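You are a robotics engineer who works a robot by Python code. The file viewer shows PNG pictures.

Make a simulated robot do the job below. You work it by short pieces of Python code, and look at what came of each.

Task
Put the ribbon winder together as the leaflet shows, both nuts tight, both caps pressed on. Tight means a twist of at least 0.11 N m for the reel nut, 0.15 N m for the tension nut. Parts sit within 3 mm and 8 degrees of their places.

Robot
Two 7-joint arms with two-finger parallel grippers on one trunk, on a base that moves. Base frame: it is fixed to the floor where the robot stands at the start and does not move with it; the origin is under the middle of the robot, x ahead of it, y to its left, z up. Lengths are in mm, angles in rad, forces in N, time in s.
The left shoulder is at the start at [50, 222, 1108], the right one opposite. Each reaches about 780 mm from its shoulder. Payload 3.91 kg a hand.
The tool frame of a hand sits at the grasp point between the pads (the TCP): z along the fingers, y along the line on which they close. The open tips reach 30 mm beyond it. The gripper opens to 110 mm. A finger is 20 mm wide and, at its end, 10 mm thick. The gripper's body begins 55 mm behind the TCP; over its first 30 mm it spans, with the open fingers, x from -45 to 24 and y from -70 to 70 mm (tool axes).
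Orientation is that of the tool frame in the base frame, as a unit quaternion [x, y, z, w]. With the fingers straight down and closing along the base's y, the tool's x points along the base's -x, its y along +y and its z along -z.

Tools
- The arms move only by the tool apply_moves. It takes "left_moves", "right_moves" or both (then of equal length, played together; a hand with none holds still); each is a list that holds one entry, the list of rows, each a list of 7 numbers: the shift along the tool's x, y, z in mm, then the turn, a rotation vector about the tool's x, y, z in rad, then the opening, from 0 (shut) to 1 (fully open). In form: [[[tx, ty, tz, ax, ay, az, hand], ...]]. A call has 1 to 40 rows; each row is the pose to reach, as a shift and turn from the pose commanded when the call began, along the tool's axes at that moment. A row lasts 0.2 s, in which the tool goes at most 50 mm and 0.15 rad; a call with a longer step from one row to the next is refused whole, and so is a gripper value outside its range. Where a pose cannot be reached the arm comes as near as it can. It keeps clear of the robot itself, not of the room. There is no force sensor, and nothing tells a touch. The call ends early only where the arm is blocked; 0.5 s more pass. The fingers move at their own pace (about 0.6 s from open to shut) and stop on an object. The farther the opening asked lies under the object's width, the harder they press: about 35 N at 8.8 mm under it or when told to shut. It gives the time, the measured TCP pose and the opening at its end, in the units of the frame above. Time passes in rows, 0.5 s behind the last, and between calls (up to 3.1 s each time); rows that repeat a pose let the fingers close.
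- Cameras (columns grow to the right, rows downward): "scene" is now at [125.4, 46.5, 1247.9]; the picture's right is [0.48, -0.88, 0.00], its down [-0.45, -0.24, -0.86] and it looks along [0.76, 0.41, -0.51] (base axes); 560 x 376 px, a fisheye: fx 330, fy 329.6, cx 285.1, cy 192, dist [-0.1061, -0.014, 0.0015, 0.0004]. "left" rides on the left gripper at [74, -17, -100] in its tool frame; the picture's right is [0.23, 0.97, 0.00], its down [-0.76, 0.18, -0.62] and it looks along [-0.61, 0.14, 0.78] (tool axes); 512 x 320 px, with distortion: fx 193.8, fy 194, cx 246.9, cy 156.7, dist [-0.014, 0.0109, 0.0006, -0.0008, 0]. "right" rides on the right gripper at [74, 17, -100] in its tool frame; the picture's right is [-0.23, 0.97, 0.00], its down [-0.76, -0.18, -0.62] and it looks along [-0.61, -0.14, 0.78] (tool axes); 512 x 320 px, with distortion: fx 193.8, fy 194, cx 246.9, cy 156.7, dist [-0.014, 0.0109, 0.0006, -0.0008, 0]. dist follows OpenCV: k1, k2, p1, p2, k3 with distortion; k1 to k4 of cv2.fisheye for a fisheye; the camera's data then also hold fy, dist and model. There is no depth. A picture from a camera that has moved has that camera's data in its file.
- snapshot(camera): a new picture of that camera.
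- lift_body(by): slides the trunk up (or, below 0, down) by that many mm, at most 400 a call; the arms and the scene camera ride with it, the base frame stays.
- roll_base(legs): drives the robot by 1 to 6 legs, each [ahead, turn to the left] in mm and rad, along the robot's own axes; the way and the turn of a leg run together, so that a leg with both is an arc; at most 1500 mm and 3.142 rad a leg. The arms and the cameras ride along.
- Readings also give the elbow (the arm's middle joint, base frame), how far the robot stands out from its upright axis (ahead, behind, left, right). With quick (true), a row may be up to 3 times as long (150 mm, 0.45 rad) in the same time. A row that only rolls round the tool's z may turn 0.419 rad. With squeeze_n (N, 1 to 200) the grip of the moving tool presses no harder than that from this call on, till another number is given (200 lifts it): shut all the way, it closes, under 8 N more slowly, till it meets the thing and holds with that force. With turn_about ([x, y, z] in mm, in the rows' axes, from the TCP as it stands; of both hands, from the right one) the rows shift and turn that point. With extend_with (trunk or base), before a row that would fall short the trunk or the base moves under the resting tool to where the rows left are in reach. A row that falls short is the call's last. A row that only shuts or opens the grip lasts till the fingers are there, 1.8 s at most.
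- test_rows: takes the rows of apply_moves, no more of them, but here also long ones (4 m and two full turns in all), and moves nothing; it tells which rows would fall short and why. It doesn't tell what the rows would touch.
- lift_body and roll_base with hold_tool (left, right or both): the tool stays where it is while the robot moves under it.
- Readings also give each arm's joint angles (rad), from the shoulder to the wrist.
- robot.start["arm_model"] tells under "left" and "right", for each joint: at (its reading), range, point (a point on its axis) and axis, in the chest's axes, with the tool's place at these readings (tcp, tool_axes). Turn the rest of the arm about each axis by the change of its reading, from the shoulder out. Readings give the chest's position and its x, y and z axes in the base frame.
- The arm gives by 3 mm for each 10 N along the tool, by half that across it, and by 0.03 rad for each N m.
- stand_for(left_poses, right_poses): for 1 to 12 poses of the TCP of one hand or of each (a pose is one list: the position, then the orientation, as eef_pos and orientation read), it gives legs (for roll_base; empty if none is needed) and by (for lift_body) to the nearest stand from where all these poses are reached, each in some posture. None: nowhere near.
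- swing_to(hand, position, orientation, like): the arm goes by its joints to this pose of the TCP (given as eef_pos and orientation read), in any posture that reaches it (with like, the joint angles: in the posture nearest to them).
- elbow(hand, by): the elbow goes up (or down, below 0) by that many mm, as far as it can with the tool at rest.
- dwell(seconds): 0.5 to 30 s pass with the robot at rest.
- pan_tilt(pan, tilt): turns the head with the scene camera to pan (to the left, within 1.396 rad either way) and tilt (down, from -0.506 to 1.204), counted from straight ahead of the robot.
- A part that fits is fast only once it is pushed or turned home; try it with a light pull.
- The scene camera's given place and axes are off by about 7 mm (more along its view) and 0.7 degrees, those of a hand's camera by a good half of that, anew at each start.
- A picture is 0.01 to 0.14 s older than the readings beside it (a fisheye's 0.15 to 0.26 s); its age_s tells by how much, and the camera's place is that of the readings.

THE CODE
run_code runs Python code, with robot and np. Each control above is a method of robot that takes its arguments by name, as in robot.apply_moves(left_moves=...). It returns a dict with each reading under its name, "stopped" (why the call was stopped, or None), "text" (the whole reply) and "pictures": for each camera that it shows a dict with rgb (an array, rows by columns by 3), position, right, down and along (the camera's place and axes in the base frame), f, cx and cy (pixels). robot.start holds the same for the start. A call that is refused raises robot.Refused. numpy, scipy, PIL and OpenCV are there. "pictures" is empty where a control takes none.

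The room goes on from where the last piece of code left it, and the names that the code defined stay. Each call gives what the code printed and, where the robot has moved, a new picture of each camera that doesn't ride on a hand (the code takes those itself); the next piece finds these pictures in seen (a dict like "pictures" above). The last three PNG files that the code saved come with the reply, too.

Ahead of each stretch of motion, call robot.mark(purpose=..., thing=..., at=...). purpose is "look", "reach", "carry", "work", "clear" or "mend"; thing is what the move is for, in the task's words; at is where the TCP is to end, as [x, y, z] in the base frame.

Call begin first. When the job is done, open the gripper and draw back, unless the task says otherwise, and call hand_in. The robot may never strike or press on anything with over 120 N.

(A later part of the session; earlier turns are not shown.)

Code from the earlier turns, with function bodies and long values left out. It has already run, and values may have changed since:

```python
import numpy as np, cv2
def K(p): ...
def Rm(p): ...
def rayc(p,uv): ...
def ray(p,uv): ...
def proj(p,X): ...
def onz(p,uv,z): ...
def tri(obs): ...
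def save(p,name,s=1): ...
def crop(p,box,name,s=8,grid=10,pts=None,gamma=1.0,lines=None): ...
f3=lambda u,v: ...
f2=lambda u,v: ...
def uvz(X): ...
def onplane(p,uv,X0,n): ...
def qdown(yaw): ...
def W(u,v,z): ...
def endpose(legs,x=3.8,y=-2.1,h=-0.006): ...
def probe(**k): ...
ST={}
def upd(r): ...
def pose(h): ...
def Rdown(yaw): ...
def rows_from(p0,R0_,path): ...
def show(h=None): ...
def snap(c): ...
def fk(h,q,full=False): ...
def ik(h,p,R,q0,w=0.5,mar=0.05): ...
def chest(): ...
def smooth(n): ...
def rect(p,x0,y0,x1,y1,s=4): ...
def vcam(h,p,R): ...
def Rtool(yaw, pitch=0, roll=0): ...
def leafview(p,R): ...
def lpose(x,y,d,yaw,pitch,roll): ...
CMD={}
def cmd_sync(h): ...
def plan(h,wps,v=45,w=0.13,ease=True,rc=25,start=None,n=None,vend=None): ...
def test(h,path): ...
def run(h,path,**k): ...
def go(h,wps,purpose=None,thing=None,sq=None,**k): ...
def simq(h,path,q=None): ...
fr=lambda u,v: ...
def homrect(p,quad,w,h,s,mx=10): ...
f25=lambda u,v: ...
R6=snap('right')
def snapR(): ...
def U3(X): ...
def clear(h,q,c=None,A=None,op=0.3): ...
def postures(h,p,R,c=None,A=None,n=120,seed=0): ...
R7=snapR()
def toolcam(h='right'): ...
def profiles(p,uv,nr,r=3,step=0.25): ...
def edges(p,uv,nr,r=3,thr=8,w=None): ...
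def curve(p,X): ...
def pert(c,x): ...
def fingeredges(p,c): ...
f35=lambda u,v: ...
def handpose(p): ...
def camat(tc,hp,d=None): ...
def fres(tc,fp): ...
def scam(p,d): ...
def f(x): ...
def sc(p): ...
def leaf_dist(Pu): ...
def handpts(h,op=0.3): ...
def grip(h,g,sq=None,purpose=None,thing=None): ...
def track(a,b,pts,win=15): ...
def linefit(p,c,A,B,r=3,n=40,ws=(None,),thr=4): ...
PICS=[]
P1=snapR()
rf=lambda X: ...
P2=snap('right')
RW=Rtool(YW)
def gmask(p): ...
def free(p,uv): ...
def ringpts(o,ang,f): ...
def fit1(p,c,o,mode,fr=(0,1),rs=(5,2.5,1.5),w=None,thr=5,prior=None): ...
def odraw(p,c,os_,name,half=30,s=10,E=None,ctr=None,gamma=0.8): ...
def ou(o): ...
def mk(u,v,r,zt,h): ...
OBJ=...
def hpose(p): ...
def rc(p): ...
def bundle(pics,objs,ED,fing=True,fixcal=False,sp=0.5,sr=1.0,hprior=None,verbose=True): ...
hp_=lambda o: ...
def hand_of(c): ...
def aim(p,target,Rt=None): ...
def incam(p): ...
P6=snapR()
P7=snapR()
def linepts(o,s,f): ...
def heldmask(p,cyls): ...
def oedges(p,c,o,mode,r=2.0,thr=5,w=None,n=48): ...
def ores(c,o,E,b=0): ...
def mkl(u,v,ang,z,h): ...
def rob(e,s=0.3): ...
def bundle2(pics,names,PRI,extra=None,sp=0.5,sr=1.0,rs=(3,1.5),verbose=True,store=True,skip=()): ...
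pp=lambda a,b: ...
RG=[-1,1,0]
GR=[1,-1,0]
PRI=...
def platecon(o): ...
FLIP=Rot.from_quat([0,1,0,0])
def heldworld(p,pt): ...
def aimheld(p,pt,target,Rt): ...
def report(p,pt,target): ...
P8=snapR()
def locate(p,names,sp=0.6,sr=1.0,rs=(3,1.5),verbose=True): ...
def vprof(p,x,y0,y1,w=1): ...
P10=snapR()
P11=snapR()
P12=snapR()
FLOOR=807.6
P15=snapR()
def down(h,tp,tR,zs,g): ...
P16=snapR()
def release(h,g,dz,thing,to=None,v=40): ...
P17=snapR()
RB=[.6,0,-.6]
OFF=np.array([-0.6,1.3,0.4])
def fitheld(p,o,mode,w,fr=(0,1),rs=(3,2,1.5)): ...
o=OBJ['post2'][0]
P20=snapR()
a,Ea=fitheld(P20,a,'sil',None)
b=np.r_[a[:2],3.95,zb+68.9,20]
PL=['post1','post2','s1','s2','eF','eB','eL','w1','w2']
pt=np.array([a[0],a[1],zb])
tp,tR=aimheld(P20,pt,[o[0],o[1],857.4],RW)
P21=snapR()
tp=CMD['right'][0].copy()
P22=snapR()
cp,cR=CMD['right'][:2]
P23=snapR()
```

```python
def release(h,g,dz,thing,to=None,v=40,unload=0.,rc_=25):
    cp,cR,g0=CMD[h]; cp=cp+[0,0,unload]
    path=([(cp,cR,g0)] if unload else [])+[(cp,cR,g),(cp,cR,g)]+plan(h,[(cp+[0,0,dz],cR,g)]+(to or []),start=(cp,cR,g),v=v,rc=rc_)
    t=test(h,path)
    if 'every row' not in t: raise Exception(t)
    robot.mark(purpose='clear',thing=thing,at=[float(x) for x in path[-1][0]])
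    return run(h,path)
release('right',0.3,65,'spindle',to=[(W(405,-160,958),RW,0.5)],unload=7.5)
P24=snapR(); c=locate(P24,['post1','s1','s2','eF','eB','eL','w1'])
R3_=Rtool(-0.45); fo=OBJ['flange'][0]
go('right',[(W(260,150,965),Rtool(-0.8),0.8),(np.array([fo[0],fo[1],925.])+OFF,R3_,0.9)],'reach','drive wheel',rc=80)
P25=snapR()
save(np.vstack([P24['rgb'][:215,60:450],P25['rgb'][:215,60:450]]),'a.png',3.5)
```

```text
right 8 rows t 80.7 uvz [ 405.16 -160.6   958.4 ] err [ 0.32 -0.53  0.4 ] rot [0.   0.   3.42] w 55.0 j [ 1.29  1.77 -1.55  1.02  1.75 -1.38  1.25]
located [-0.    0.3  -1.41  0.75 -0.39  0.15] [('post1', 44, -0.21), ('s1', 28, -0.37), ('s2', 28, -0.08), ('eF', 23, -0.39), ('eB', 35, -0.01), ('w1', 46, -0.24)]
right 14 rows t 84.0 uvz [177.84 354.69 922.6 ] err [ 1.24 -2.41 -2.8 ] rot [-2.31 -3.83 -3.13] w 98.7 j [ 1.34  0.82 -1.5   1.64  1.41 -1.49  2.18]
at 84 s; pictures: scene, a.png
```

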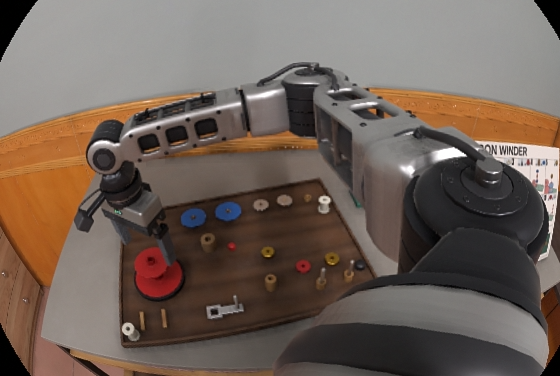

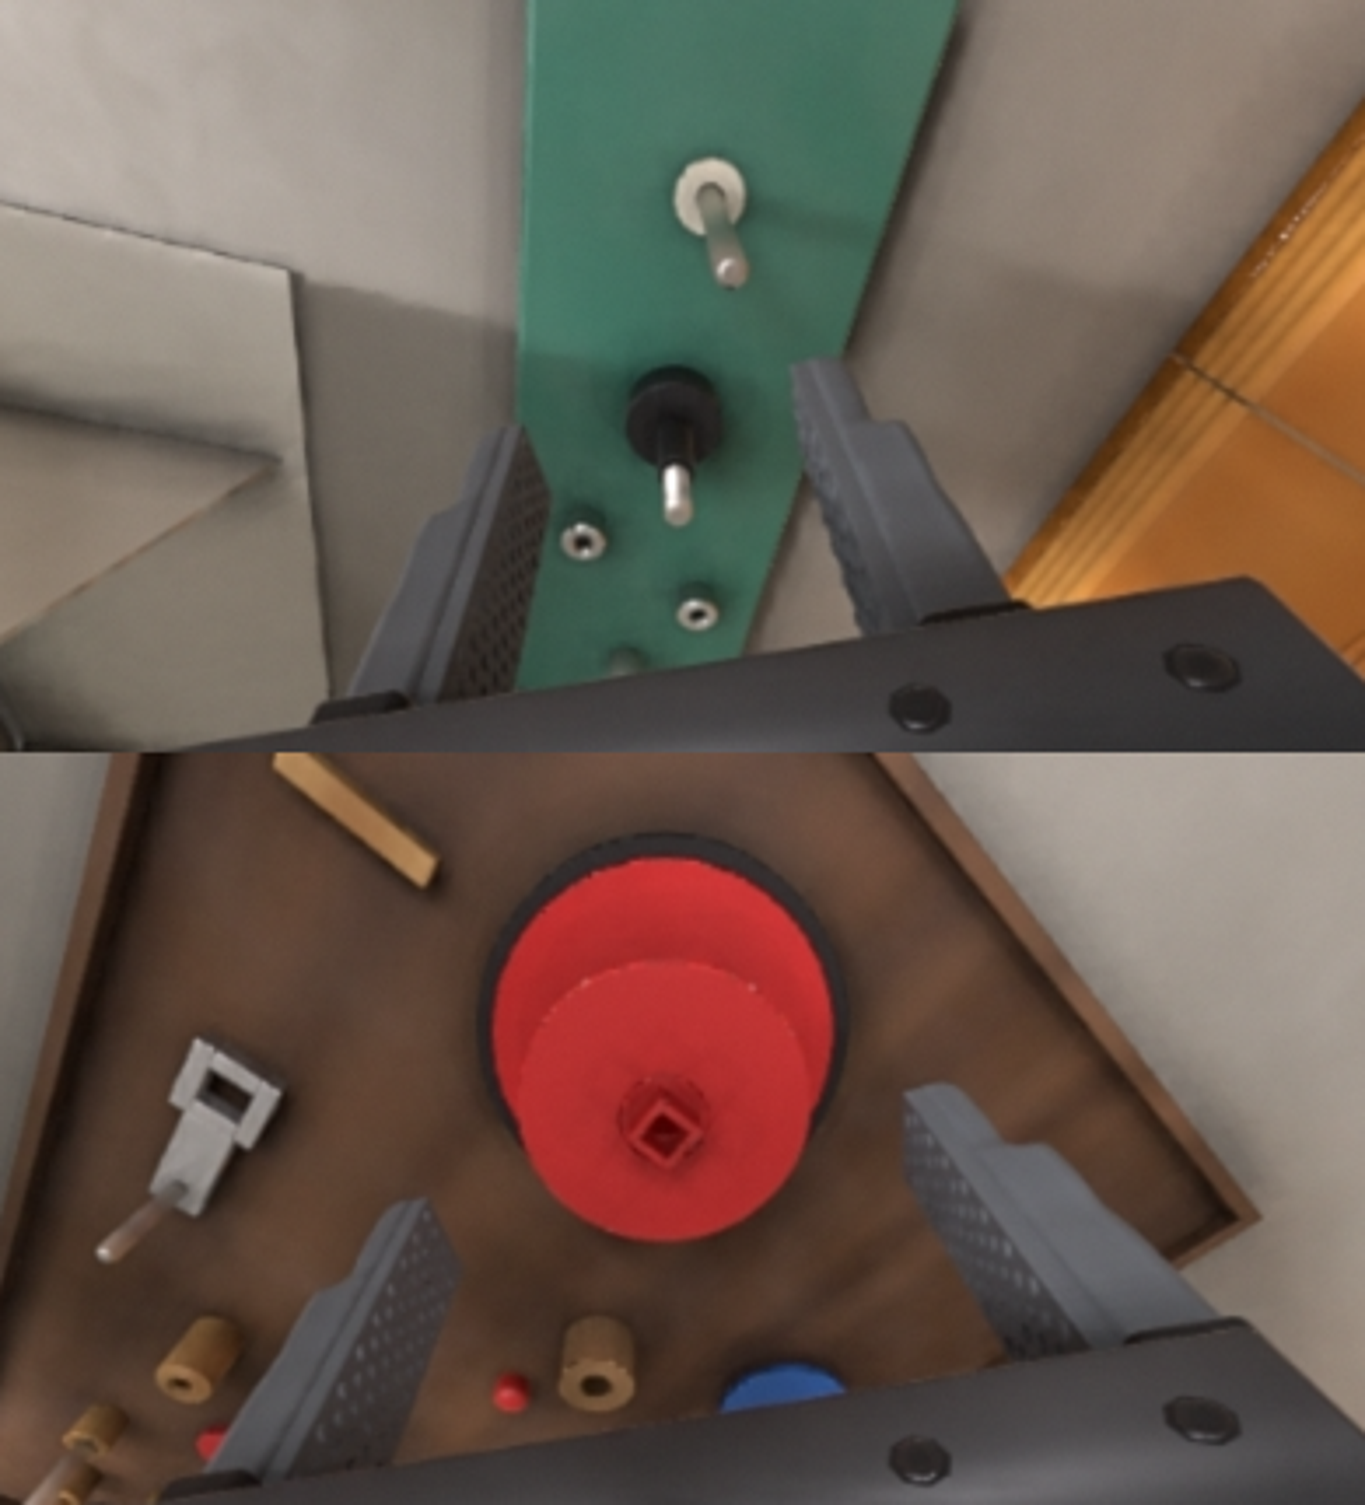

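```python
RD=[-1,.5,.5]
OBJ['flange']=(np.r_[fo[:2],35.9,862.5,4],'far',RD)
OBJ['wdisc']=(np.r_[fo[:2],51,820,0],'top',RD); OBJ['tyre']=(np.r_[fo[:2],55,819,11.4],'sil',RB)
PRI.update(flange=(2,2,1,3,.01),wdisc=(2,2,2,4,.01),tyre=(2,2,2,3,3))
for p in (P12,P25): p.pop('cal',None)
cs,Ob,ED2=bundle2([R6,R7,P12,P25],['flange','wdisc','tyre','core','handle','bd2','wash2'],dict(PRI,core=(1,1,.3,1.5,.1),handle=(1,1,.3,2,.1),wash2=(.5,.5,.1,.3,.1)),rs=(4,2,1.5),skip=[(3,'wash2')],
   extra=lambda o:[(o['flange'][k]-o[n][k])/.05 for k in(0,1) for n in('wdisc','tyre')]+[(o['tyre'][3]-o['tyre'][4]-FLOOR)/.3])
c=rc(P25)
a_=odraw(P25,c,[Ob['flange'][:5],Ob['wdisc'][:5],Ob['tyre'][:5]],None,half=65,s=6,ctr=(249,80))
b_=crop(P25,(230,85,269,124),None,s=20,grid=5,gamma=1.3)
save(np.hstack([np.array(a_),np.array(b_)]),'a.png')
```

```text
[[-0.26  0.36 -0.36  0.36  0.38  0.59]
 [ 0.28  0.01  0.45  0.08 -0.47  0.38]
 [ 0.37 -0.64  0.08 -0.14 -0.05  0.26]
 [-0.25 -0.05  0.42  0.32  0.13 -0.93]]
flange [177.2  355.86  35.88 862.35   4.     0.12] [0.21 0.22 0.27 0.56] [(0, 21, 0.14), (1, 26, 0.09), (3, 24, 0.1)]
wdisc [177.2  355.86  49.92 818.63   0.     0.09] [0.21 0.22 0.19 0.38] [(0, 52, 0.06), (1, 26, 0.08), (2, 15, 0.1), (3, 40, 0.06)]
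tyre [177.2  355.86  54.57 818.3   10.71   0.13] [0.21 0.23 0.25 0.89] [(0, 24, 0.44), (3, 40, 0.21)]
core [257.37 256.02  14.97 832.88  26.     0.04] [0.23 0.23 0.15 0.31] [(0, 52, 0.08), (1, 52, 0.07), (2, 51, 0.13), (3, 35, 0.31)]
handle [151.17 137.52   9.82 837.14  30.     0.05] [0.26 0.34 0.19 0.53] [(0, 52, 0.12), (1, 52, 0.12), (3, 51, 0.15)]
bd2 [334.91 296.78  28.62 818.8    1.46   0.27] [0.22 0.21 0.1  0.25] [(0, 52, 0.07), (1, 52, 0.08), (2, 21, 0.19)]
wash2 [340.53 375.04  10.79 809.55   2.3    0.15] [0.25 0.24 0.08 0.27] [(0, 52, 0.05), (2, 52, 0.11)]
at 84 s; pictures: a.png
```

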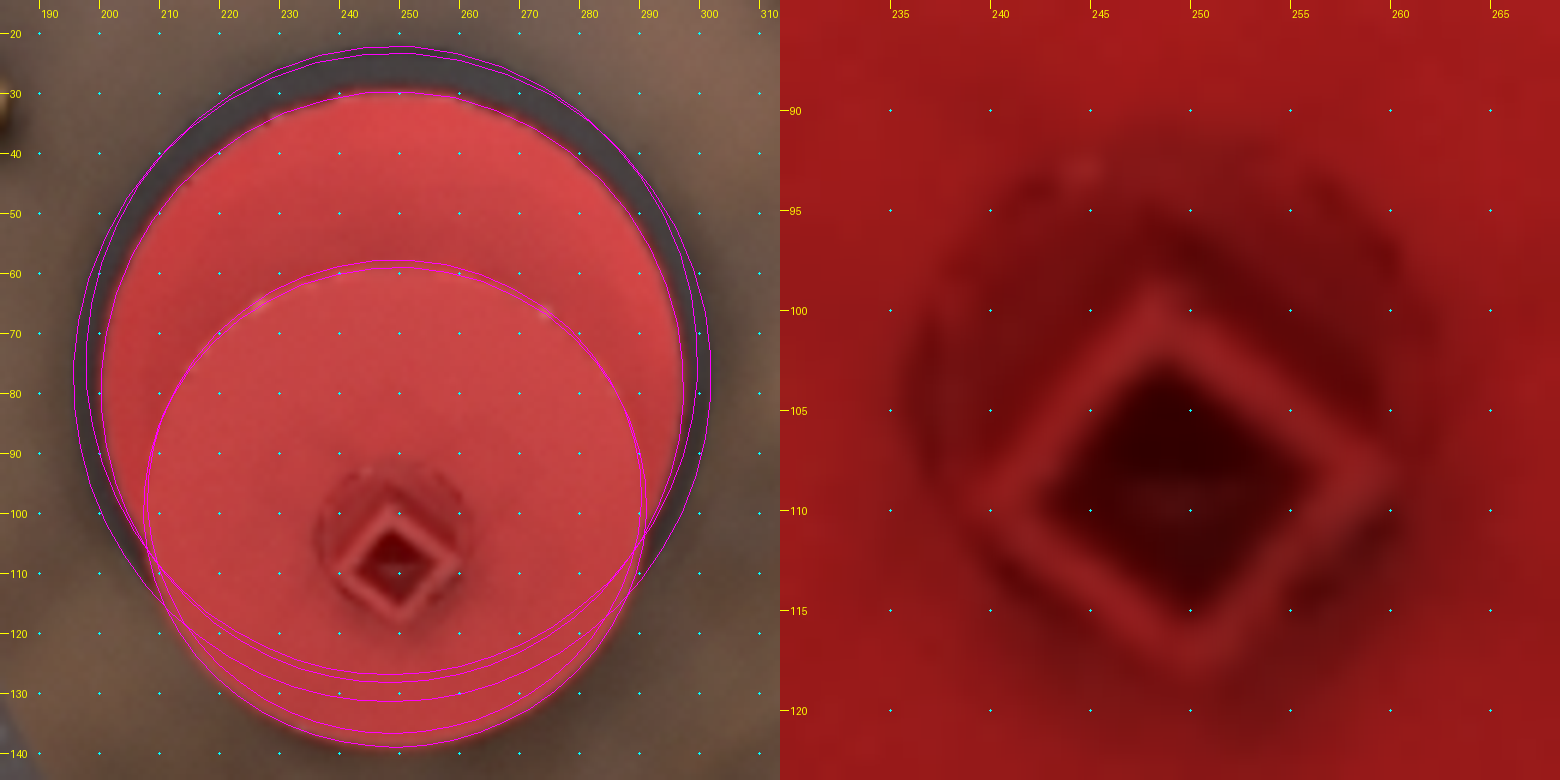

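```python
fo=OBJ['flange'][0]
def axisz(c,uv,xy):
    d=ray(c,uv); t=(np.array(xy)-c['position'][:2])@d[:2]/(d[:2]@d[:2]); return c['position']+t*d
X=axisz(c,(249.3,108.7),fo[:2]); print(uvz(X))
def sqfit(c,uv,z):
    Q=U3(onz(c,np.array(uv,float),z)); m=Q.mean(0); zc=(Q[:,0]-m[0])+1j*(Q[:,1]-m[1])
    return m,np.abs(zc).mean()*np.sqrt(2),np.angle(-(zc**4).sum())/4
print(sqfit(c,[(248.5,98),(260.8,108),(250.2,119),(238,109.7)],X[2]),sqfit(c,[(248.7,101.8),(257,108.3),(250,116),(241.7,109.6)],X[2]))
R4_=Rtool(-0.8)
tp,_=aim(P25,[fo[0],fo[1],881.])
go('right',[(tp,R4_,0.8)],'reach','drive wheel',v=20)
P26=snapR(); c=locate(P26,['flange','wdisc','core','handle']); report(P26,np.array([0,0,-30.]),fo)
```

```text
[177.16 355.81 870.84]
(array([177.32, 355.76, 870.84]), np.float64(13.33933669263721), np.float64(0.17612948658121647)) (array([177.4 , 355.66, 870.84]), np.float64(9.00407927806107), np.float64(0.1865642067122813))
right 4 rows t 85.6 uvz [177.02 358.59 881.6 ] err [ 0.24  0.21 -1.03] rot [ 4.37  0.93 -0.36] w 88.5 j [ 1.28  0.79 -1.54  1.59  1.36 -1.4   2.52]
located [ 0.38 -0.87 -0.04 -0.08 -0.07 -0.  ] [('flange', 25, -0.08), ('wdisc', 38, -0.07)]
held at [177.17 357.42 851.58] target minus held, hand axes [ 1.14 -1.06] tilt [ 1.8  -3.22] cmd-actual [-0.77  0.97  1.06]
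at 86 s; pictures: scene
```

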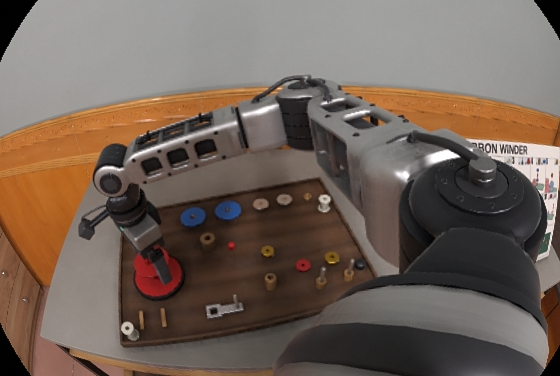

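```python
tp,_=aim(P26,[fo[0],fo[1],881.5])
run('right',[(tp,R4_,0.72),(tp,R4_,0.0)],squeeze_n=30)
P27=snapR(); c=locate(P27,['core','handle','wdisc']); hz=hand_of(c)[0][2]; zb=FLOOR-hz; print(hz,zb)
wf,Ea=fitheld(P27,[0,0,35.88,zb+54.75,4],'far',RD); wd,Eb=fitheld(P27,[0,0,49.92,zb+11.03,0],'top',RD)
o=OBJ['post1'][0]; R5_=Rtool(-0.8+0.085-0.18)
hv=np.array([o[0],o[1],893+14-zb])+OFF-(R5_*FLIP.inv()).apply([wd[0],wd[1],0])
cp=CMD['right'][0]
go('right',[(cp+[0,0,100],None,0),(W(330,50,995),R5_,0),(hv+[0,0,12],R5_,0),(hv,R5_,0)],'carry','drive wheel',rc=50,v=40)
P28=snapR()
wf2,Ea=fitheld(P28,wf,'far',RD); wd2,Eb=fitheld(P28,wd,'top',RD)
heldmask(P28,[wf2,np.r_[wd2[:2],55,zb+11,11]]); c=locate(P28,['eF','eB','eL','w1','post1']); pt=np.array([wd2[0],wd2[1],zb]); report(P28,pt,o)
save(P28['rgb'][:215,60:450],'a.png',3.5)
```

```text
right 2 rows t 86.6 uvz [177.52 355.72 881.3 ] err [ 1.12 -1.01 -1.26] rot [ 4.37  0.93 -0.36] w 70.1 j [ 1.28  0.8  -1.54  1.6   1.36 -1.4   2.52]
located [ 0.07 -0.56  0.25 -0.1   0.01 -0.  ] [('wdisc', 34, 0.05)]
881.3942668911343 -73.79426689113427
far [ -0.22  -0.04  35.88 -19.04   4.  ] 16 0.08
top [ -0.02  -0.14  49.92 -62.76   0.  ] 34 0.1
right 18 rows t 90.6 uvz [ 415.63 -133.98  980.6 ] err [ 0.53 -1.11 -0.59] rot [ 0.72 -4.41 -0.93] w 70.1 j [ 1.27  1.73 -1.41  1.03  1.68 -1.48  1.11]
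far [ -0.49  -0.15  35.88 -19.04   4.  ] 17 0.09
top [ -0.12  -0.18  49.92 -62.76   0.  ] 34 0.06
located [ 0.04 -0.11  0.   -0.05 -0.02  0.03] [('eL', 45, -0.03)]
held at [ 415.63 -133.92  906.65] target minus held, hand axes [ 0.2  -0.29] tilt [-4.28 -1.81] cmd-actual [-0.39  1.11  0.75]
at 91 s; pictures: scene, a.png
```

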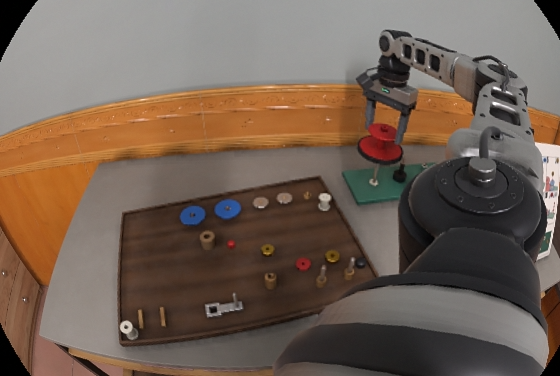

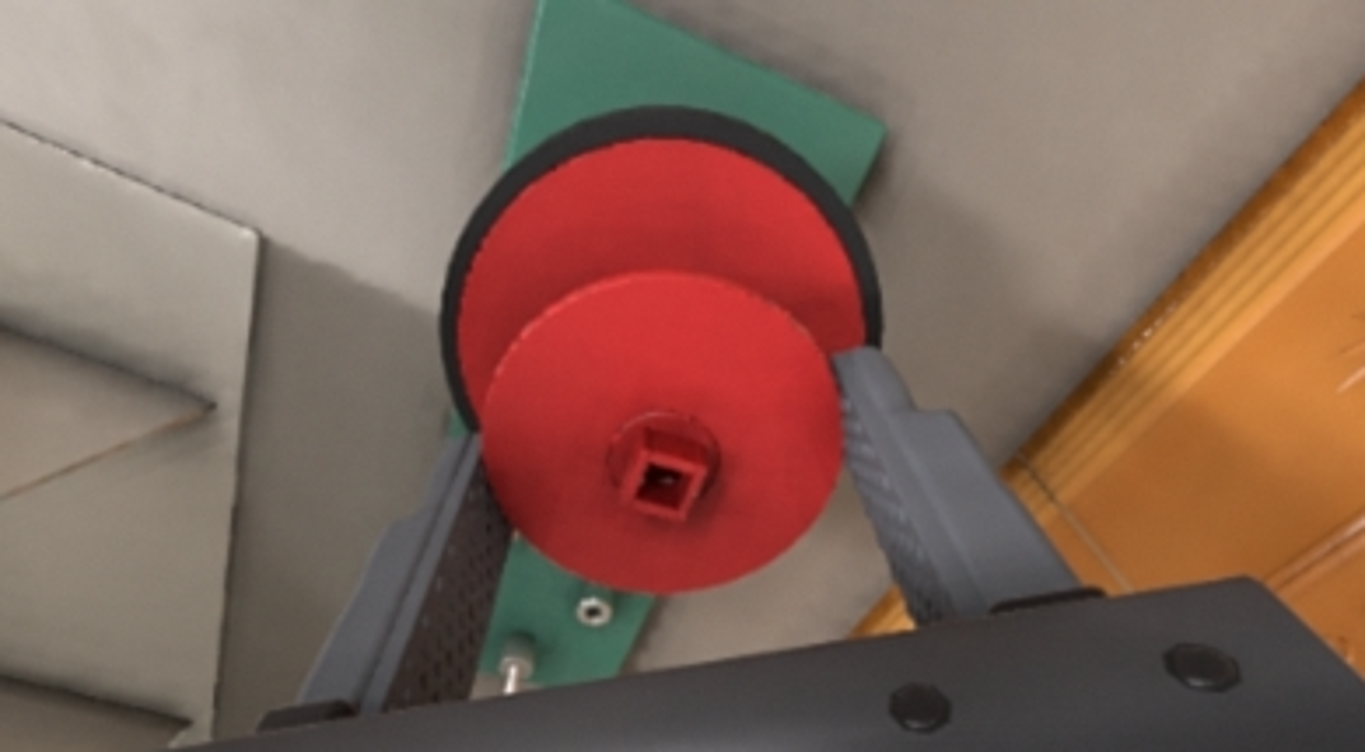

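```python
OBJ['drum2']=(np.r_[OBJ['post2'][0][:2],17.57,834.7,16],'sil',[0,.6,-.6]); OBJ['stud2']=(np.r_[OBJ['post2'][0][:2],3.93,887.6,20],'rod',RG)
PRI.update(drum2=(1,1,.1,1,.1),stud2=(1,1,.1,1,.1))
OBJ['s1']=(OBJ['s1'][0],'far',[-.8,0,-.2])
PP=[P1,P2,P6,P7,P8,P10,P11,P15,P16,P17,P20,P24]
sk=[(i,'w1') for i in range(6)]+[(i,'w2') for i in list(range(9))+[11]]+[(i,n) for i in range(11) for n in('drum2','stud2')]+[(11,'post2')]
cs,Ob,ED2=bundle2(PP,PL+['drum2','stud2'],PRI,extra=lambda o:platecon(o)+[(o['w1'][3]-o['w2'][3])/.05,(o['w1'][3]-818.4)/.4,(o['drum2'][3]-16-o['w2'][3])/.3,(o['stud2'][3]-o['drum2'][3]-52.9)/.4,
   (o['drum2'][0]-o['post2'][0])/.4,(o['drum2'][1]-o['post2'][1])/.4,(o['stud2'][0]-o['post2'][0])/.5,(o['stud2'][1]-o['post2'][1])/.5,(o['w1'][0]-o['post1'][0])/.4,(o['w1'][1]-o['post1'][1])/.4],rs=(2,1.5),skip=sk)
def mkshort():
    OBJ['eF1']=(OBJ['eF'][0],('line',-60,30),GR); OBJ['eB1']=(OBJ['eB'][0],('line',-30,60),GR)
    OBJ['eF2']=(OBJ['eF'][0],('line',30,250),GR); OBJ['eB2']=(OBJ['eB'][0],('line',-250,-30),GR)
mkshort(); o=OBJ['post1'][0]
c=locate(P28,['eF1','eB1','eB2','eL','s2']); report(P28,pt,o)
```

```text
[[-0.67  0.41 -0.15 -0.3   0.15  0.24]
 [ 0.08 -0.16 -0.16  0.63 -0.07  0.39]
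 [-0.16  0.97  0.35  0.31 -0.01  0.21]
 [ 0.85  0.13  0.27 -0.01 -0.34  0.08]
 [ 0.52 -0.5   0.06 -0.3  -0.09  0.05]
 [-0.03 -0.5   0.52 -0.14 -0.01  0.22]
 [-0.71 -0.54 -0.14 -0.42  0.15 -0.08]
 [ 0.54 -0.18  0.16  0.05 -0.56 -0.47]
 [-0.54 -0.12 -0.28 -0.18  0.14 -0.38]
 [ 0.14 -0.02  0.47  0.1  -0.01  0.19]
 [ 0.15 -0.08  0.04 -0.02 -0.1  -0.18]
 [-0.08  0.3  -1.07  0.61 -0.39 -0.1 ]]
post1 [ 415.5  -134.21    3.96  891.77   60.      0.07] [0.19 0.21 0.13 0.56] [(0, 54, 0.11), (1, 50, 0.15), (3, 33, 0.16), (4, 14, 0.17), (5, 16, 0.26), (6, 49, 0.09), (9, 40, 0.15), (11, 44, 0.14)]
post2 [ 421.77 -207.73    2.93  856.78   28.      0.08] [0.23 0.34 0.13 0.53] [(0, 51, 0.18), (1, 52, 0.1), (2, 55, 0.27), (3, 17, 0.08), (4, 14, 0.09), (6, 50, 0.11), (7, 26, 0.11), (8, 39, 0.16), (9, 43, 0.22)]
s1 [ 398.89 -271.      8.97  829.62   14.      0.04] [0.34 0.72 0.25 0.87] [(0, 15, 0.21), (9, 14, 0.19), (11, 28, 0.14)]
s2 [ 457.56 -301.36    8.96  829.62   14.      0.  ] [0.52 0.74 0.25 0.87] [(0, 28, 0.04), (1, 28, 0.13), (7, 27, 0.11), (9, 28, 0.11), (11, 28, 0.04)]
eF [ 356.35 -139.75   -1.2   812.87   11.44    0.18] [0.77 1.86 0.   0.6 ] [(0, 25, 0.09), (1, 30, 0.09), (2, 13, 0.14), (3, 32, 0.13), (4, 33, 0.09), (5, 29, 0.1), (6, 28, 0.13), (7, 32, 0.12), (8, 29, 0.11), (9, 23, 0.13), (10, 44, 0.12), (11, 23, 0.19)]
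eB [ 474.38 -128.85    1.95  812.86   11.44   -0.08] [0.79 1.86 0.   0.6 ] [(0, 44, 0.16), (1, 48, 0.11), (2, 16, 0.16), (3, 21, 0.09), (4, 19, 0.12), (5, 18, 0.16), (6, 29, 0.09), (7, 21, 0.15), (8, 21, 0.08), (9, 32, 0.12), (10, 25, 0.13), (11, 34, 0.12)]
eL [409.61 -70.71   3.52 812.87  11.44  -0.15] [1.86 0.76 0.   0.6 ] [(1, 41, 0.11), (2, 60, 0.23), (3, 56, 0.11), (4, 52, 0.08), (5, 60, 0.13), (6, 53, 0.09)]
w1 [ 415.43 -134.22   10.74  818.36    2.29    0.15] [0.16 0.16 0.05 0.31] [(6, 49, 0.1), (7, 17, 0.08), (8, 18, 0.13), (9, 46, 0.13), (10, 20, 0.06), (11, 46, 0.11)]
w2 [ 422.29 -208.91   10.75  818.36    2.29    0.08] [0.21 0.25 0.05 0.31] [(9, 52, 0.1), (10, 25, 0.09)]
drum2 [ 421.77 -207.75   17.57  834.36   16.      0.  ] [0.42 0.48 0.1  0.37] []
stud2 [ 422.12 -207.43    3.98  887.22   20.      0.24] [0.27 0.35 0.09 0.44] [(11, 56, 0.18)]
located [-0.12 -0.24 -0.58 -0.04  0.12 -0.07] [('eF1', 27, -0.15), ('eB1', 13, -0.15), ('eL', 45, -0.08), ('s2', 28, -0.02)]
held at [ 415.43 -134.    906.07] target minus held, hand axes [ 0.22 -0.07] tilt [-4.14 -1.83] cmd-actual [-0.23  1.25  1.33]
at 91 s; pictures: none, as the robot has not moved
```

```python
def aimxy(p,pt,target):
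    X=heldworld(p,pt); return p['cmd'][0]+(np.array(target)-X)
tp=aimxy(P28,pt,[o[0],o[1],893])
run('right',down('right',tp,R5_,[6,2,-1,-4,-7],0))
P29=snapR(); wf3,Ea=fitheld(P29,wf2,'far',RD); wd3,Eb=fitheld(P29,wd2,'top',RD)
heldmask(P29,[wf3,np.r_[wd3[:2],55,zb+11,11]]); c=locate(P29,['eF1','eB1','eB2','eL','s2']); report(P29,pt,o)
```

```text
right 5 rows t 91.9 uvz [ 416.24 -134.06  959.3 ] err [ 0.99 -0.83 -1.83] rot [ 1.31 -2.5  -0.93] w 70.1 j [ 1.24  1.72 -1.47  1.02  1.72 -1.41  1.1 ]
far [ -0.48  -0.16  35.88 -19.04   4.  ] 16 0.07
top [ -0.09  -0.15  49.92 -62.76   0.  ] 34 0.08
located [-0.18  0.1  -0.22  0.07  0.06 -0.41] [('eF1', 27, -0.13), ('eB1', 14, -0.07), ('eL', 44, 0.01), ('s2', 13, -0.07)]
held at [ 416.09 -134.53  885.5 ] target minus held, hand axes [-0.61 -0.27] tilt [-2.95 -0.58] cmd-actual [-0.97  1.28  1.83]
at 92 s; pictures: scene
```

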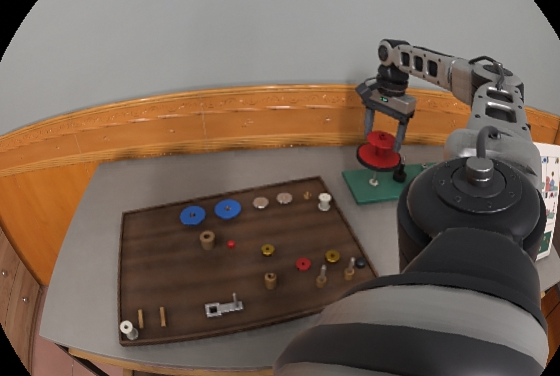

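```python
tp=CMD['right'][0].copy(); tp[2]+=818.5-heldworld(P29,pt)[2]; tp[:2]+=0.5*(o[:2]-heldworld(P29,pt)[:2])
run('right',down('right',tp,R5_,[58,44,31,21,14,8,3,-1,-4],0))
P30=snapR(); wf3,Ea=fitheld(P30,wf2,'far',RD); wd3,Eb=fitheld(P30,wd2,'top',RD)
heldmask(P30,[wf3,np.r_[wd3[:2],55,zb+11,11]]); c=locate(P30,['eF1','eB1','eB2','eL','s2']); report(P30,pt,o)
save(P30['rgb'][:215,60:450],'a.png',3)
```

```text
right 9 rows t 94.0 uvz [ 415.42 -134.34  893.1 ] err [ 0.62 -1.4   2.98] rot [ 4.54 -5.6  -3.44] w 70.1 j [ 1.14  1.64 -1.64  0.95  1.9  -1.18  1.05]
far [ -0.3   -0.22  35.88 -19.04   4.  ] 16 0.11
top [ -0.12  -0.15  49.92 -62.76   0.  ] 35 0.07
located [-0.09 -0.18 -0.05 -0.04  0.03  0.02] [('eF1', 45, 0.02), ('eB1', 25, -0.0), ('eL', 45, -0.02)]
held at [ 416.11 -134.59  818.71] target minus held, hand axes [-0.67 -0.24] tilt [-6.56 -2.86] cmd-actual [-1.07  1.58 -2.38]
at 94 s; pictures: scene, a.png
```

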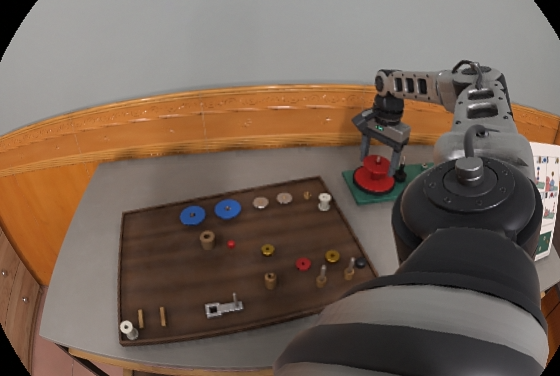

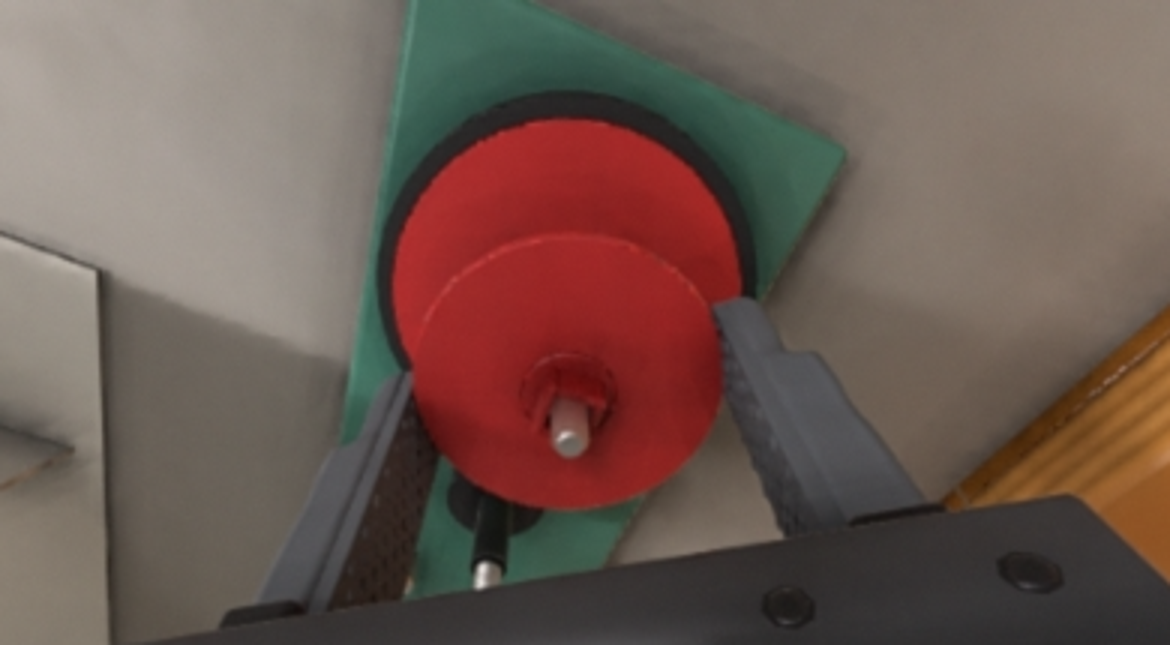

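```python
WT=818.7
release('right',0.82,45,'drive wheel',to=[(W(400,-135,960),RW,0.75)],unload=3.0)
P31=snapR()
RB_=Rtool(-1.3); d=OBJ['bd1'][0]
gp=np.array([d[0],d[1],841.5])+[-0.6,1.3,1.2]
go('right',[(W(355,150,940),RB_,0.68),(gp+[0,0,55],RB_,0.66),(gp,RB_,0.65)],'reach','blue disc',rc=40)
P32=snapR(); c=locate(P32,['bd1','bd2','td1','td2','core']); report(P32,np.array([0,0,-30.]),d)
save(np.vstack([P31['rgb'][:215,60:450],P32['rgb'][:215,60:450]]),'a.png',3)
```

```text
right 7 rows t 96.0 uvz [ 400.18 -135.72  959.8 ] err [ 0.38 -0.64 -0.2 ] rot [ 2.89 -3.41  1.58] w 82.4 j [ 1.19  1.78 -1.45  1.13  1.75 -1.38  1.34]
right 11 rows t 98.5 uvz [351.33 218.38 841.7 ] err [ 1.63 -0.97 -1.  ] rot [0.97 1.75 1.21] w 72.4 j [ 1.15  1.07 -1.45  1.23  1.46 -1.26  2.36]
located [-0.94 -0.76  0.54 -0.09  0.24 -0.11] [('bd1', 52, -0.35), ('bd2', 12, -0.59), ('core', 52, 0.33)]
held at [349.79 217.98 812.21] target minus held, hand axes [-0.25  0.54] tilt [ 1.56 -1.71] cmd-actual [-0.33  1.85  0.49]
at 99 s; pictures: scene, a.png
```

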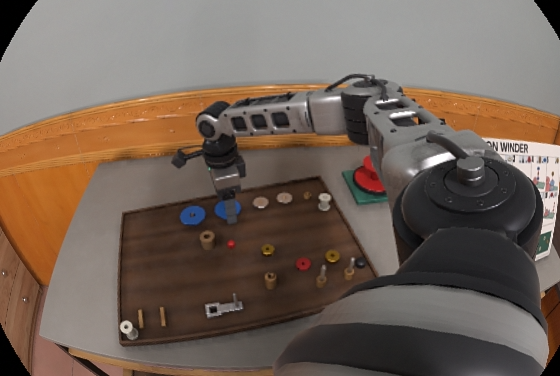

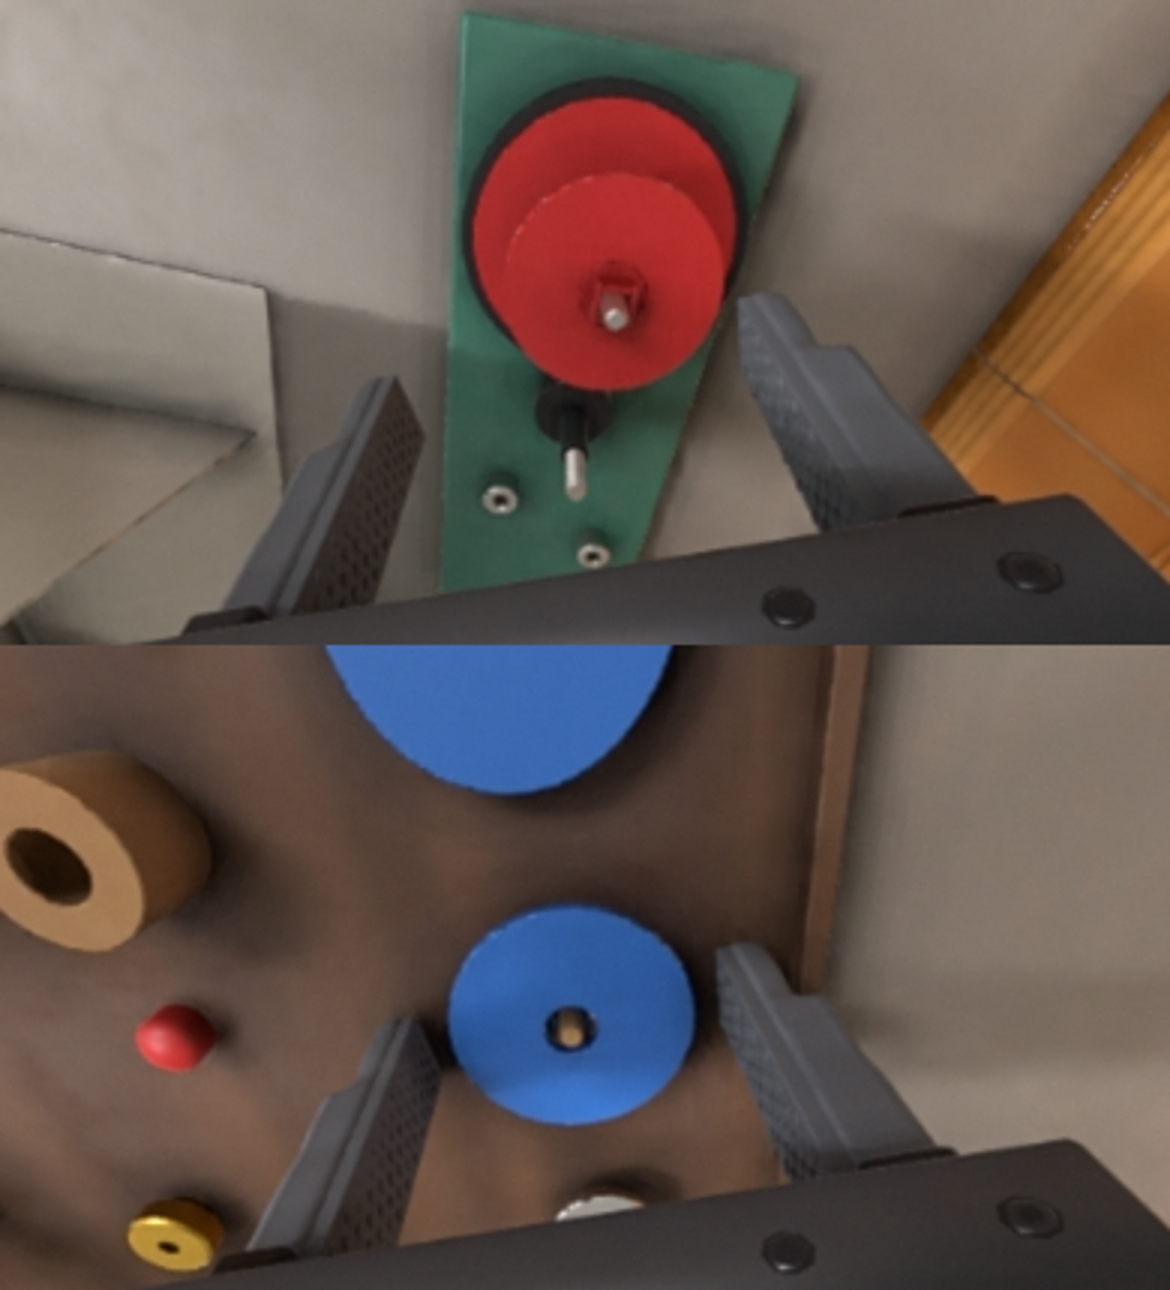

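```python
grip('right',0.0,sq=20)
P33=snapR(); c=locate(P33,['bd2','core']); hz=hand_of(c)[0][2]; print(hz)
BL=[.5,0,-.5]
hd_,E=fitheld(P33,[0,0,28.7,819.0-hz,3],'sil',BL,fr=(0,1,2))
# mounted wheel into the map
o1=OBJ['post1'][0]
OBJ['flangeM']=(np.r_[o1[:2],35.88,WT+54.75,4],'far',RD); OBJ['wdiscM']=(np.r_[o1[:2],49.92,WT+11.03,0],'top',RD)
c=locate(P31,['eF','eB','eL','s1','s2'])
for n in('flangeM','wdiscM'):
    o2,E,m=fit1(P31,c,*OBJ[n][:2],w=RD,fr=(0,1),rs=(2,1.5)); print(n,ou(o2),m); OBJ[n]=(o2,)+OBJ[n][1:]
o2,E,m=fit1(P31,c,OBJ['stud2'][0]+[0,0,0,.3,0],'rod',w=RG,rs=(2,1.5)); print(ou(o2),m)
o=OBJ['stud2'][0]; cp=CMD['right'][0]; zb=hd_[3]-3
hv=np.array([o[0],o[1],888.7+10-zb])+OFF-(RB_*FLIP.inv()).apply([hd_[0],hd_[1],0])
go('right',[(cp+[0,0,100],None,0),(W(400,-90,958),None,0),(hv+[0,0,25],None,0),(hv,None,0)],'carry','blue disc',rc=40)
P34=snapR()
hd2,E=fitheld(P34,hd_,'sil',BL,fr=(0,1,2)); heldmask(P34,[hd2])
RM=['flangeM','wdiscM','s1','s2','eF2','eB2']
c=locate(P34,RM); pt=np.array([hd2[0],hd2[1],zb]); report(P34,pt,o)
odraw(P34,c,o,'a.png',half=90,s=6,ctr=(249,95))
```

```text
right 1 rows t 100.0 uvz [351.26 218.51 841.8 ] err [ 1.53 -0.87 -0.9 ] rot [3.68 2.53 1.21] w 56.7 j [ 1.14  1.07 -1.45  1.23  1.46 -1.26  2.36]
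located [-0.53 -0.43  1.11  0.11  0.44  0.13] [('core', 52, 0.14)]
842.8982461183176
sil [  0.29  -0.33  28.99 -23.9    3.  ] 40 0.13
located [ 0.46  0.22 -0.35  0.07 -0.2   0.09] [('eF', 52, -0.1), ('eB', 35, 0.02), ('eL', 60, -0.04), ('s1', 28, -0.05)]
flangeM [ 415.94 -134.66   35.88  873.45    4.  ] 0.06348337784960241
wdiscM [ 416.02 -134.55   49.92  829.73    0.  ] 0.07183839601786551
[ 422.26 -207.96    3.98  887.52   20.  ] 0.1409566160741802
right 14 rows t 103.2 uvz [ 422.07 -208.35  925.2 ] err [ 0.69 -2.62 -0.8 ] rot [2.72 0.78 4.72] w 56.7 j [ 1.08  1.64 -1.54  0.66  1.97 -1.32  1.18]
sil [  0.13  -0.33  28.96 -23.9    3.  ] 40 0.13
located [-0.25  0.28 -0.66  0.17  0.11 -0.15] [('wdiscM', 14, 0.01), ('s2', 28, -0.02), ('eF2', 27, -0.08), ('eB2', 28, -0.1)]
held at [ 422.5  -207.53  898.  ] target minus held, hand axes [-0.2  -0.33] tilt [-0.34 -1.93] cmd-actual [-1.07  1.48  1.1 ]
at 103 s; pictures: scene, a.png
```

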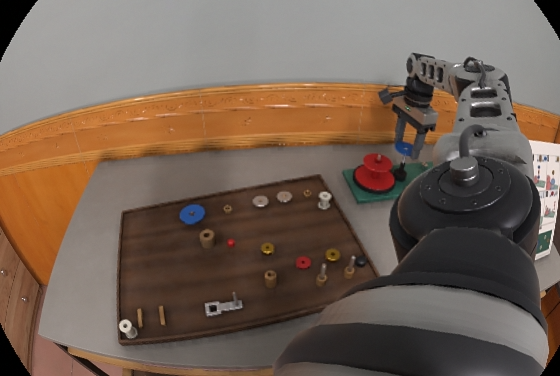

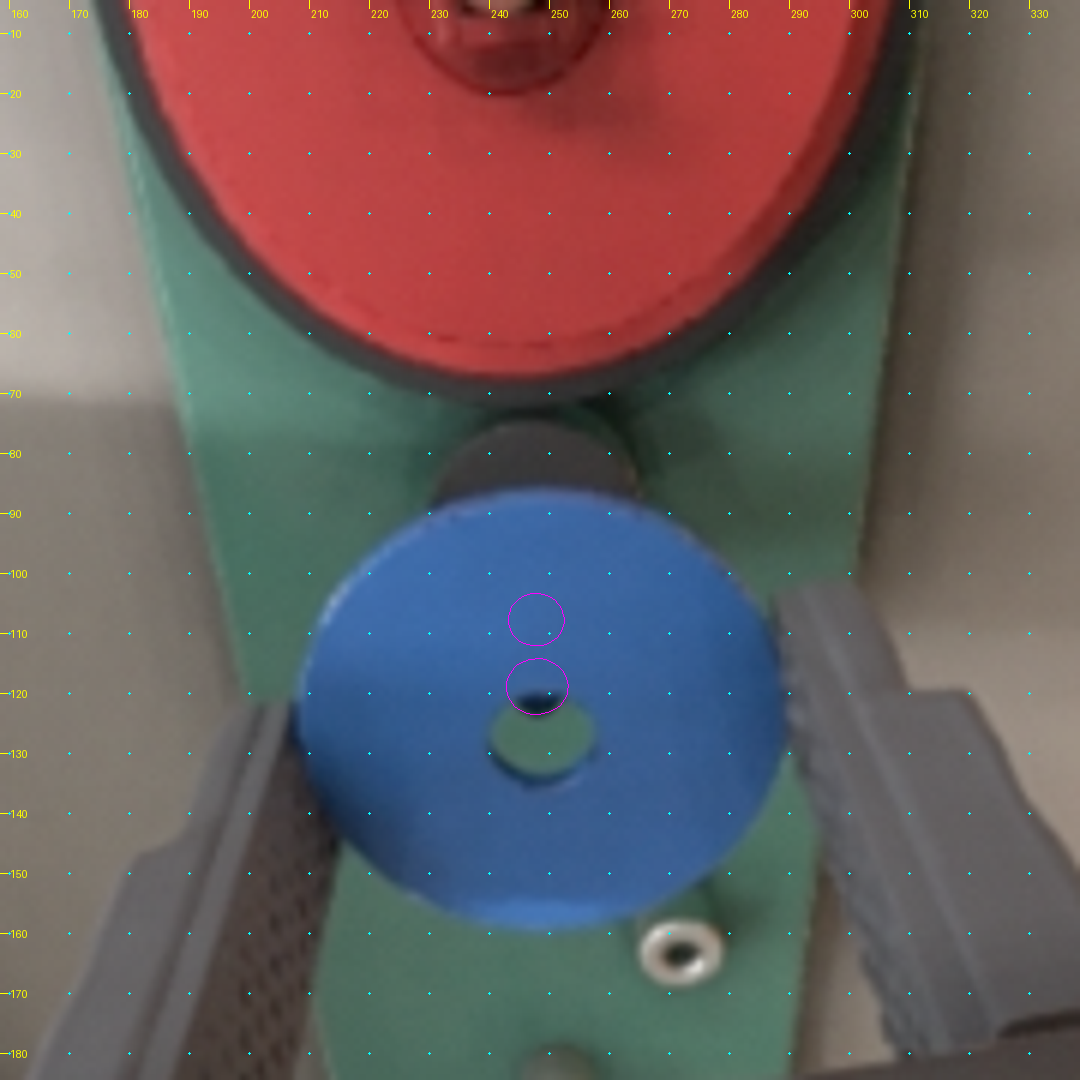

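```python
tp=aimxy(P34,pt,[o[0],o[1],869.5])
run('right',down('right',tp,RB_,[22,14,5,0],0))
P35=snapR(); hd3,E=fitheld(P35,hd2,'sil',BL,fr=(0,1,2)); heldmask(P35,[hd3])
c=locate(P35,RM); report(P35,pt,o)
o3,E,m=fit1(P35,incam(P35),[0,0,3.95,887.6-hand_of(c)[0][2],14],'rod',w=[-1,0,1],rs=(2,1.5)); print(o3,m)
odraw(P35,c,o,'a.png',half=30,s=14,ctr=(249,130))
```

```text
right 4 rows t 104.4 uvz [ 421.04 -206.9   896.1 ] err [-0.33 -1.52 -1.39] rot [3.69 2.54 4.72] w 56.7 j [ 1.02  1.59 -1.63  0.62  2.1  -1.24  1.14]
sil [  0.25  -0.5   28.89 -23.9    3.  ] 40 0.17
located [ 0.32  0.99 -0.59  0.31 -0.18 -0.57] [('wdiscM', 14, 0.12), ('s1', 27, -0.21), ('eF2', 18, -0.09), ('eB2', 19, 0.15)]
held at [ 421.96 -206.86  868.72] target minus held, hand axes [0.59 0.  ] tilt [ 0.77 -2.99] cmd-actual [-0.78  1.01  1.87]
None None
at 104 s; pictures: scene, a.png
```

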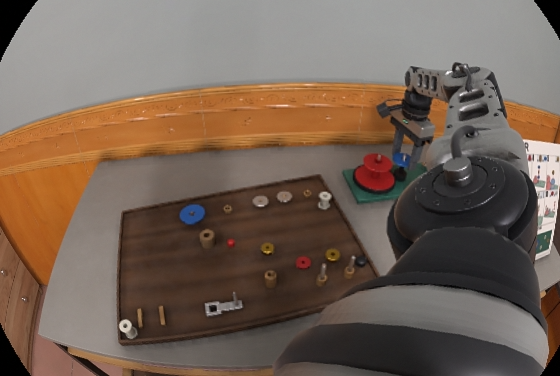

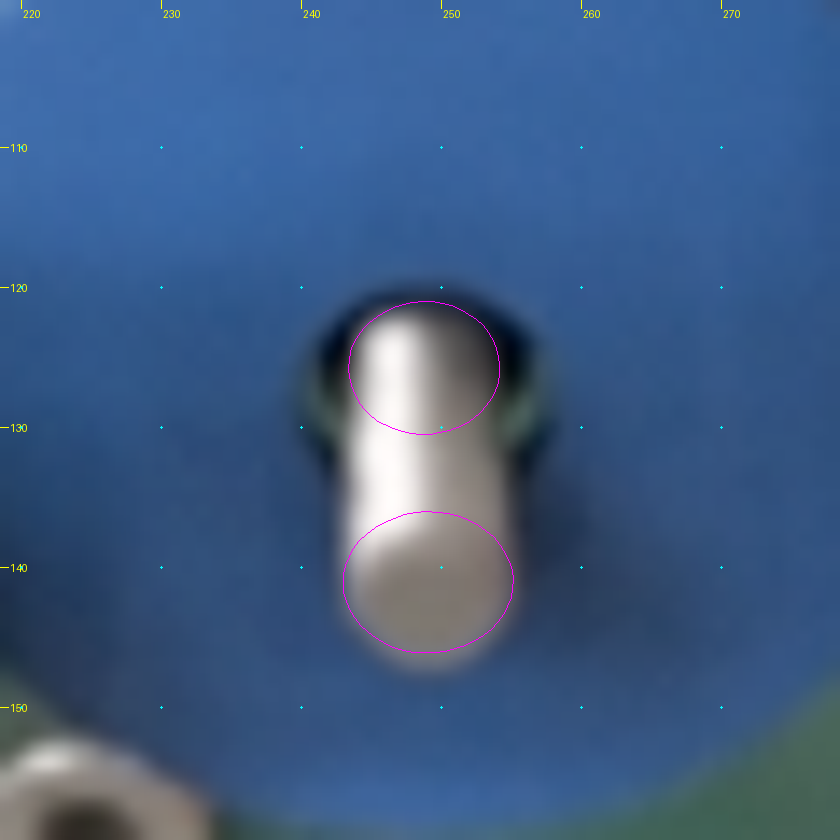

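```python
tp=aimxy(P35,pt,[o[0],o[1],866.7])+(RB_*FLIP.inv()).apply([0.35,0,0])
run('right',down('right',tp,RB_,[1.5,-1,-4,-7],0))
P36=snapR(); hd4,E=fitheld(P36,hd2,'sil',BL,fr=(0,1,2)); heldmask(P36,[hd4]); c=locate(P36,RM); report(P36,pt,o)
if abs(hd4[0]-hd2[0])<0.8 and heldworld(P36,pt)[2]<862:
    tp=CMD['right'][0].copy(); tp[2]+=WT+16-heldworld(P36,pt)[2]
    run('right',down('right',tp,RB_,[17,8,3,0,-1.5],0))
    P37=snapR(); hd4,E=fitheld(P37,hd2,'sil',BL,fr=(0,1,2)); heldmask(P37,[hd4]); c=locate(P37,RM); report(P37,pt,o)
save(PICS[-1]['rgb'][:215,60:450],'a.png',3)
```

```text
right 4 rows t 105.7 uvz [ 421.79 -207.54  888.1 ] err [ 0.07 -1.13 -0.37] rot [ 1.75 -0.97  1.21] w 56.7 j [ 0.99  1.57 -1.66  0.59  2.15 -1.22  1.12]
sil [  0.22  -0.5   28.95 -23.9    3.  ] 39 0.19
located [-0.38 -0.2  -0.37  0.16 -0.38  0.01] [('flangeM', 14, -0.11), ('wdiscM', 14, 0.57), ('s1', 28, -0.04), ('eF2', 18, -0.17), ('eB2', 17, 0.09)]
held at [ 421.68 -207.53  860.48] target minus held, hand axes [0.02 0.45] tilt [-0.88 -2.78] cmd-actual [-0.16  0.93  1.09]
right 5 rows t 106.9 uvz [ 422.19 -207.24  860.2 ] err [ 0.37 -0.73 -0.99] rot [3.68 2.54 2.96] w 56.7 j [ 0.87  1.47 -1.72  0.46  2.34 -1.17  1.04]
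sil [  0.27  -0.51  28.89 -23.9    3.  ] 25 0.18
located [ 0.05  0.03  0.08 -0.01 -0.06 -0.16] [('s1', 12, 0.06), ('eF2', 19, -0.03), ('eB2', 13, 0.07)]
held at [ 422.13 -207.49  833.54] target minus held, hand axes [-0.07  0.01] tilt [ 1.77 -3.32] cmd-actual [-0.64  0.79  0.75]
at 107 s; pictures: scene, a.png
```

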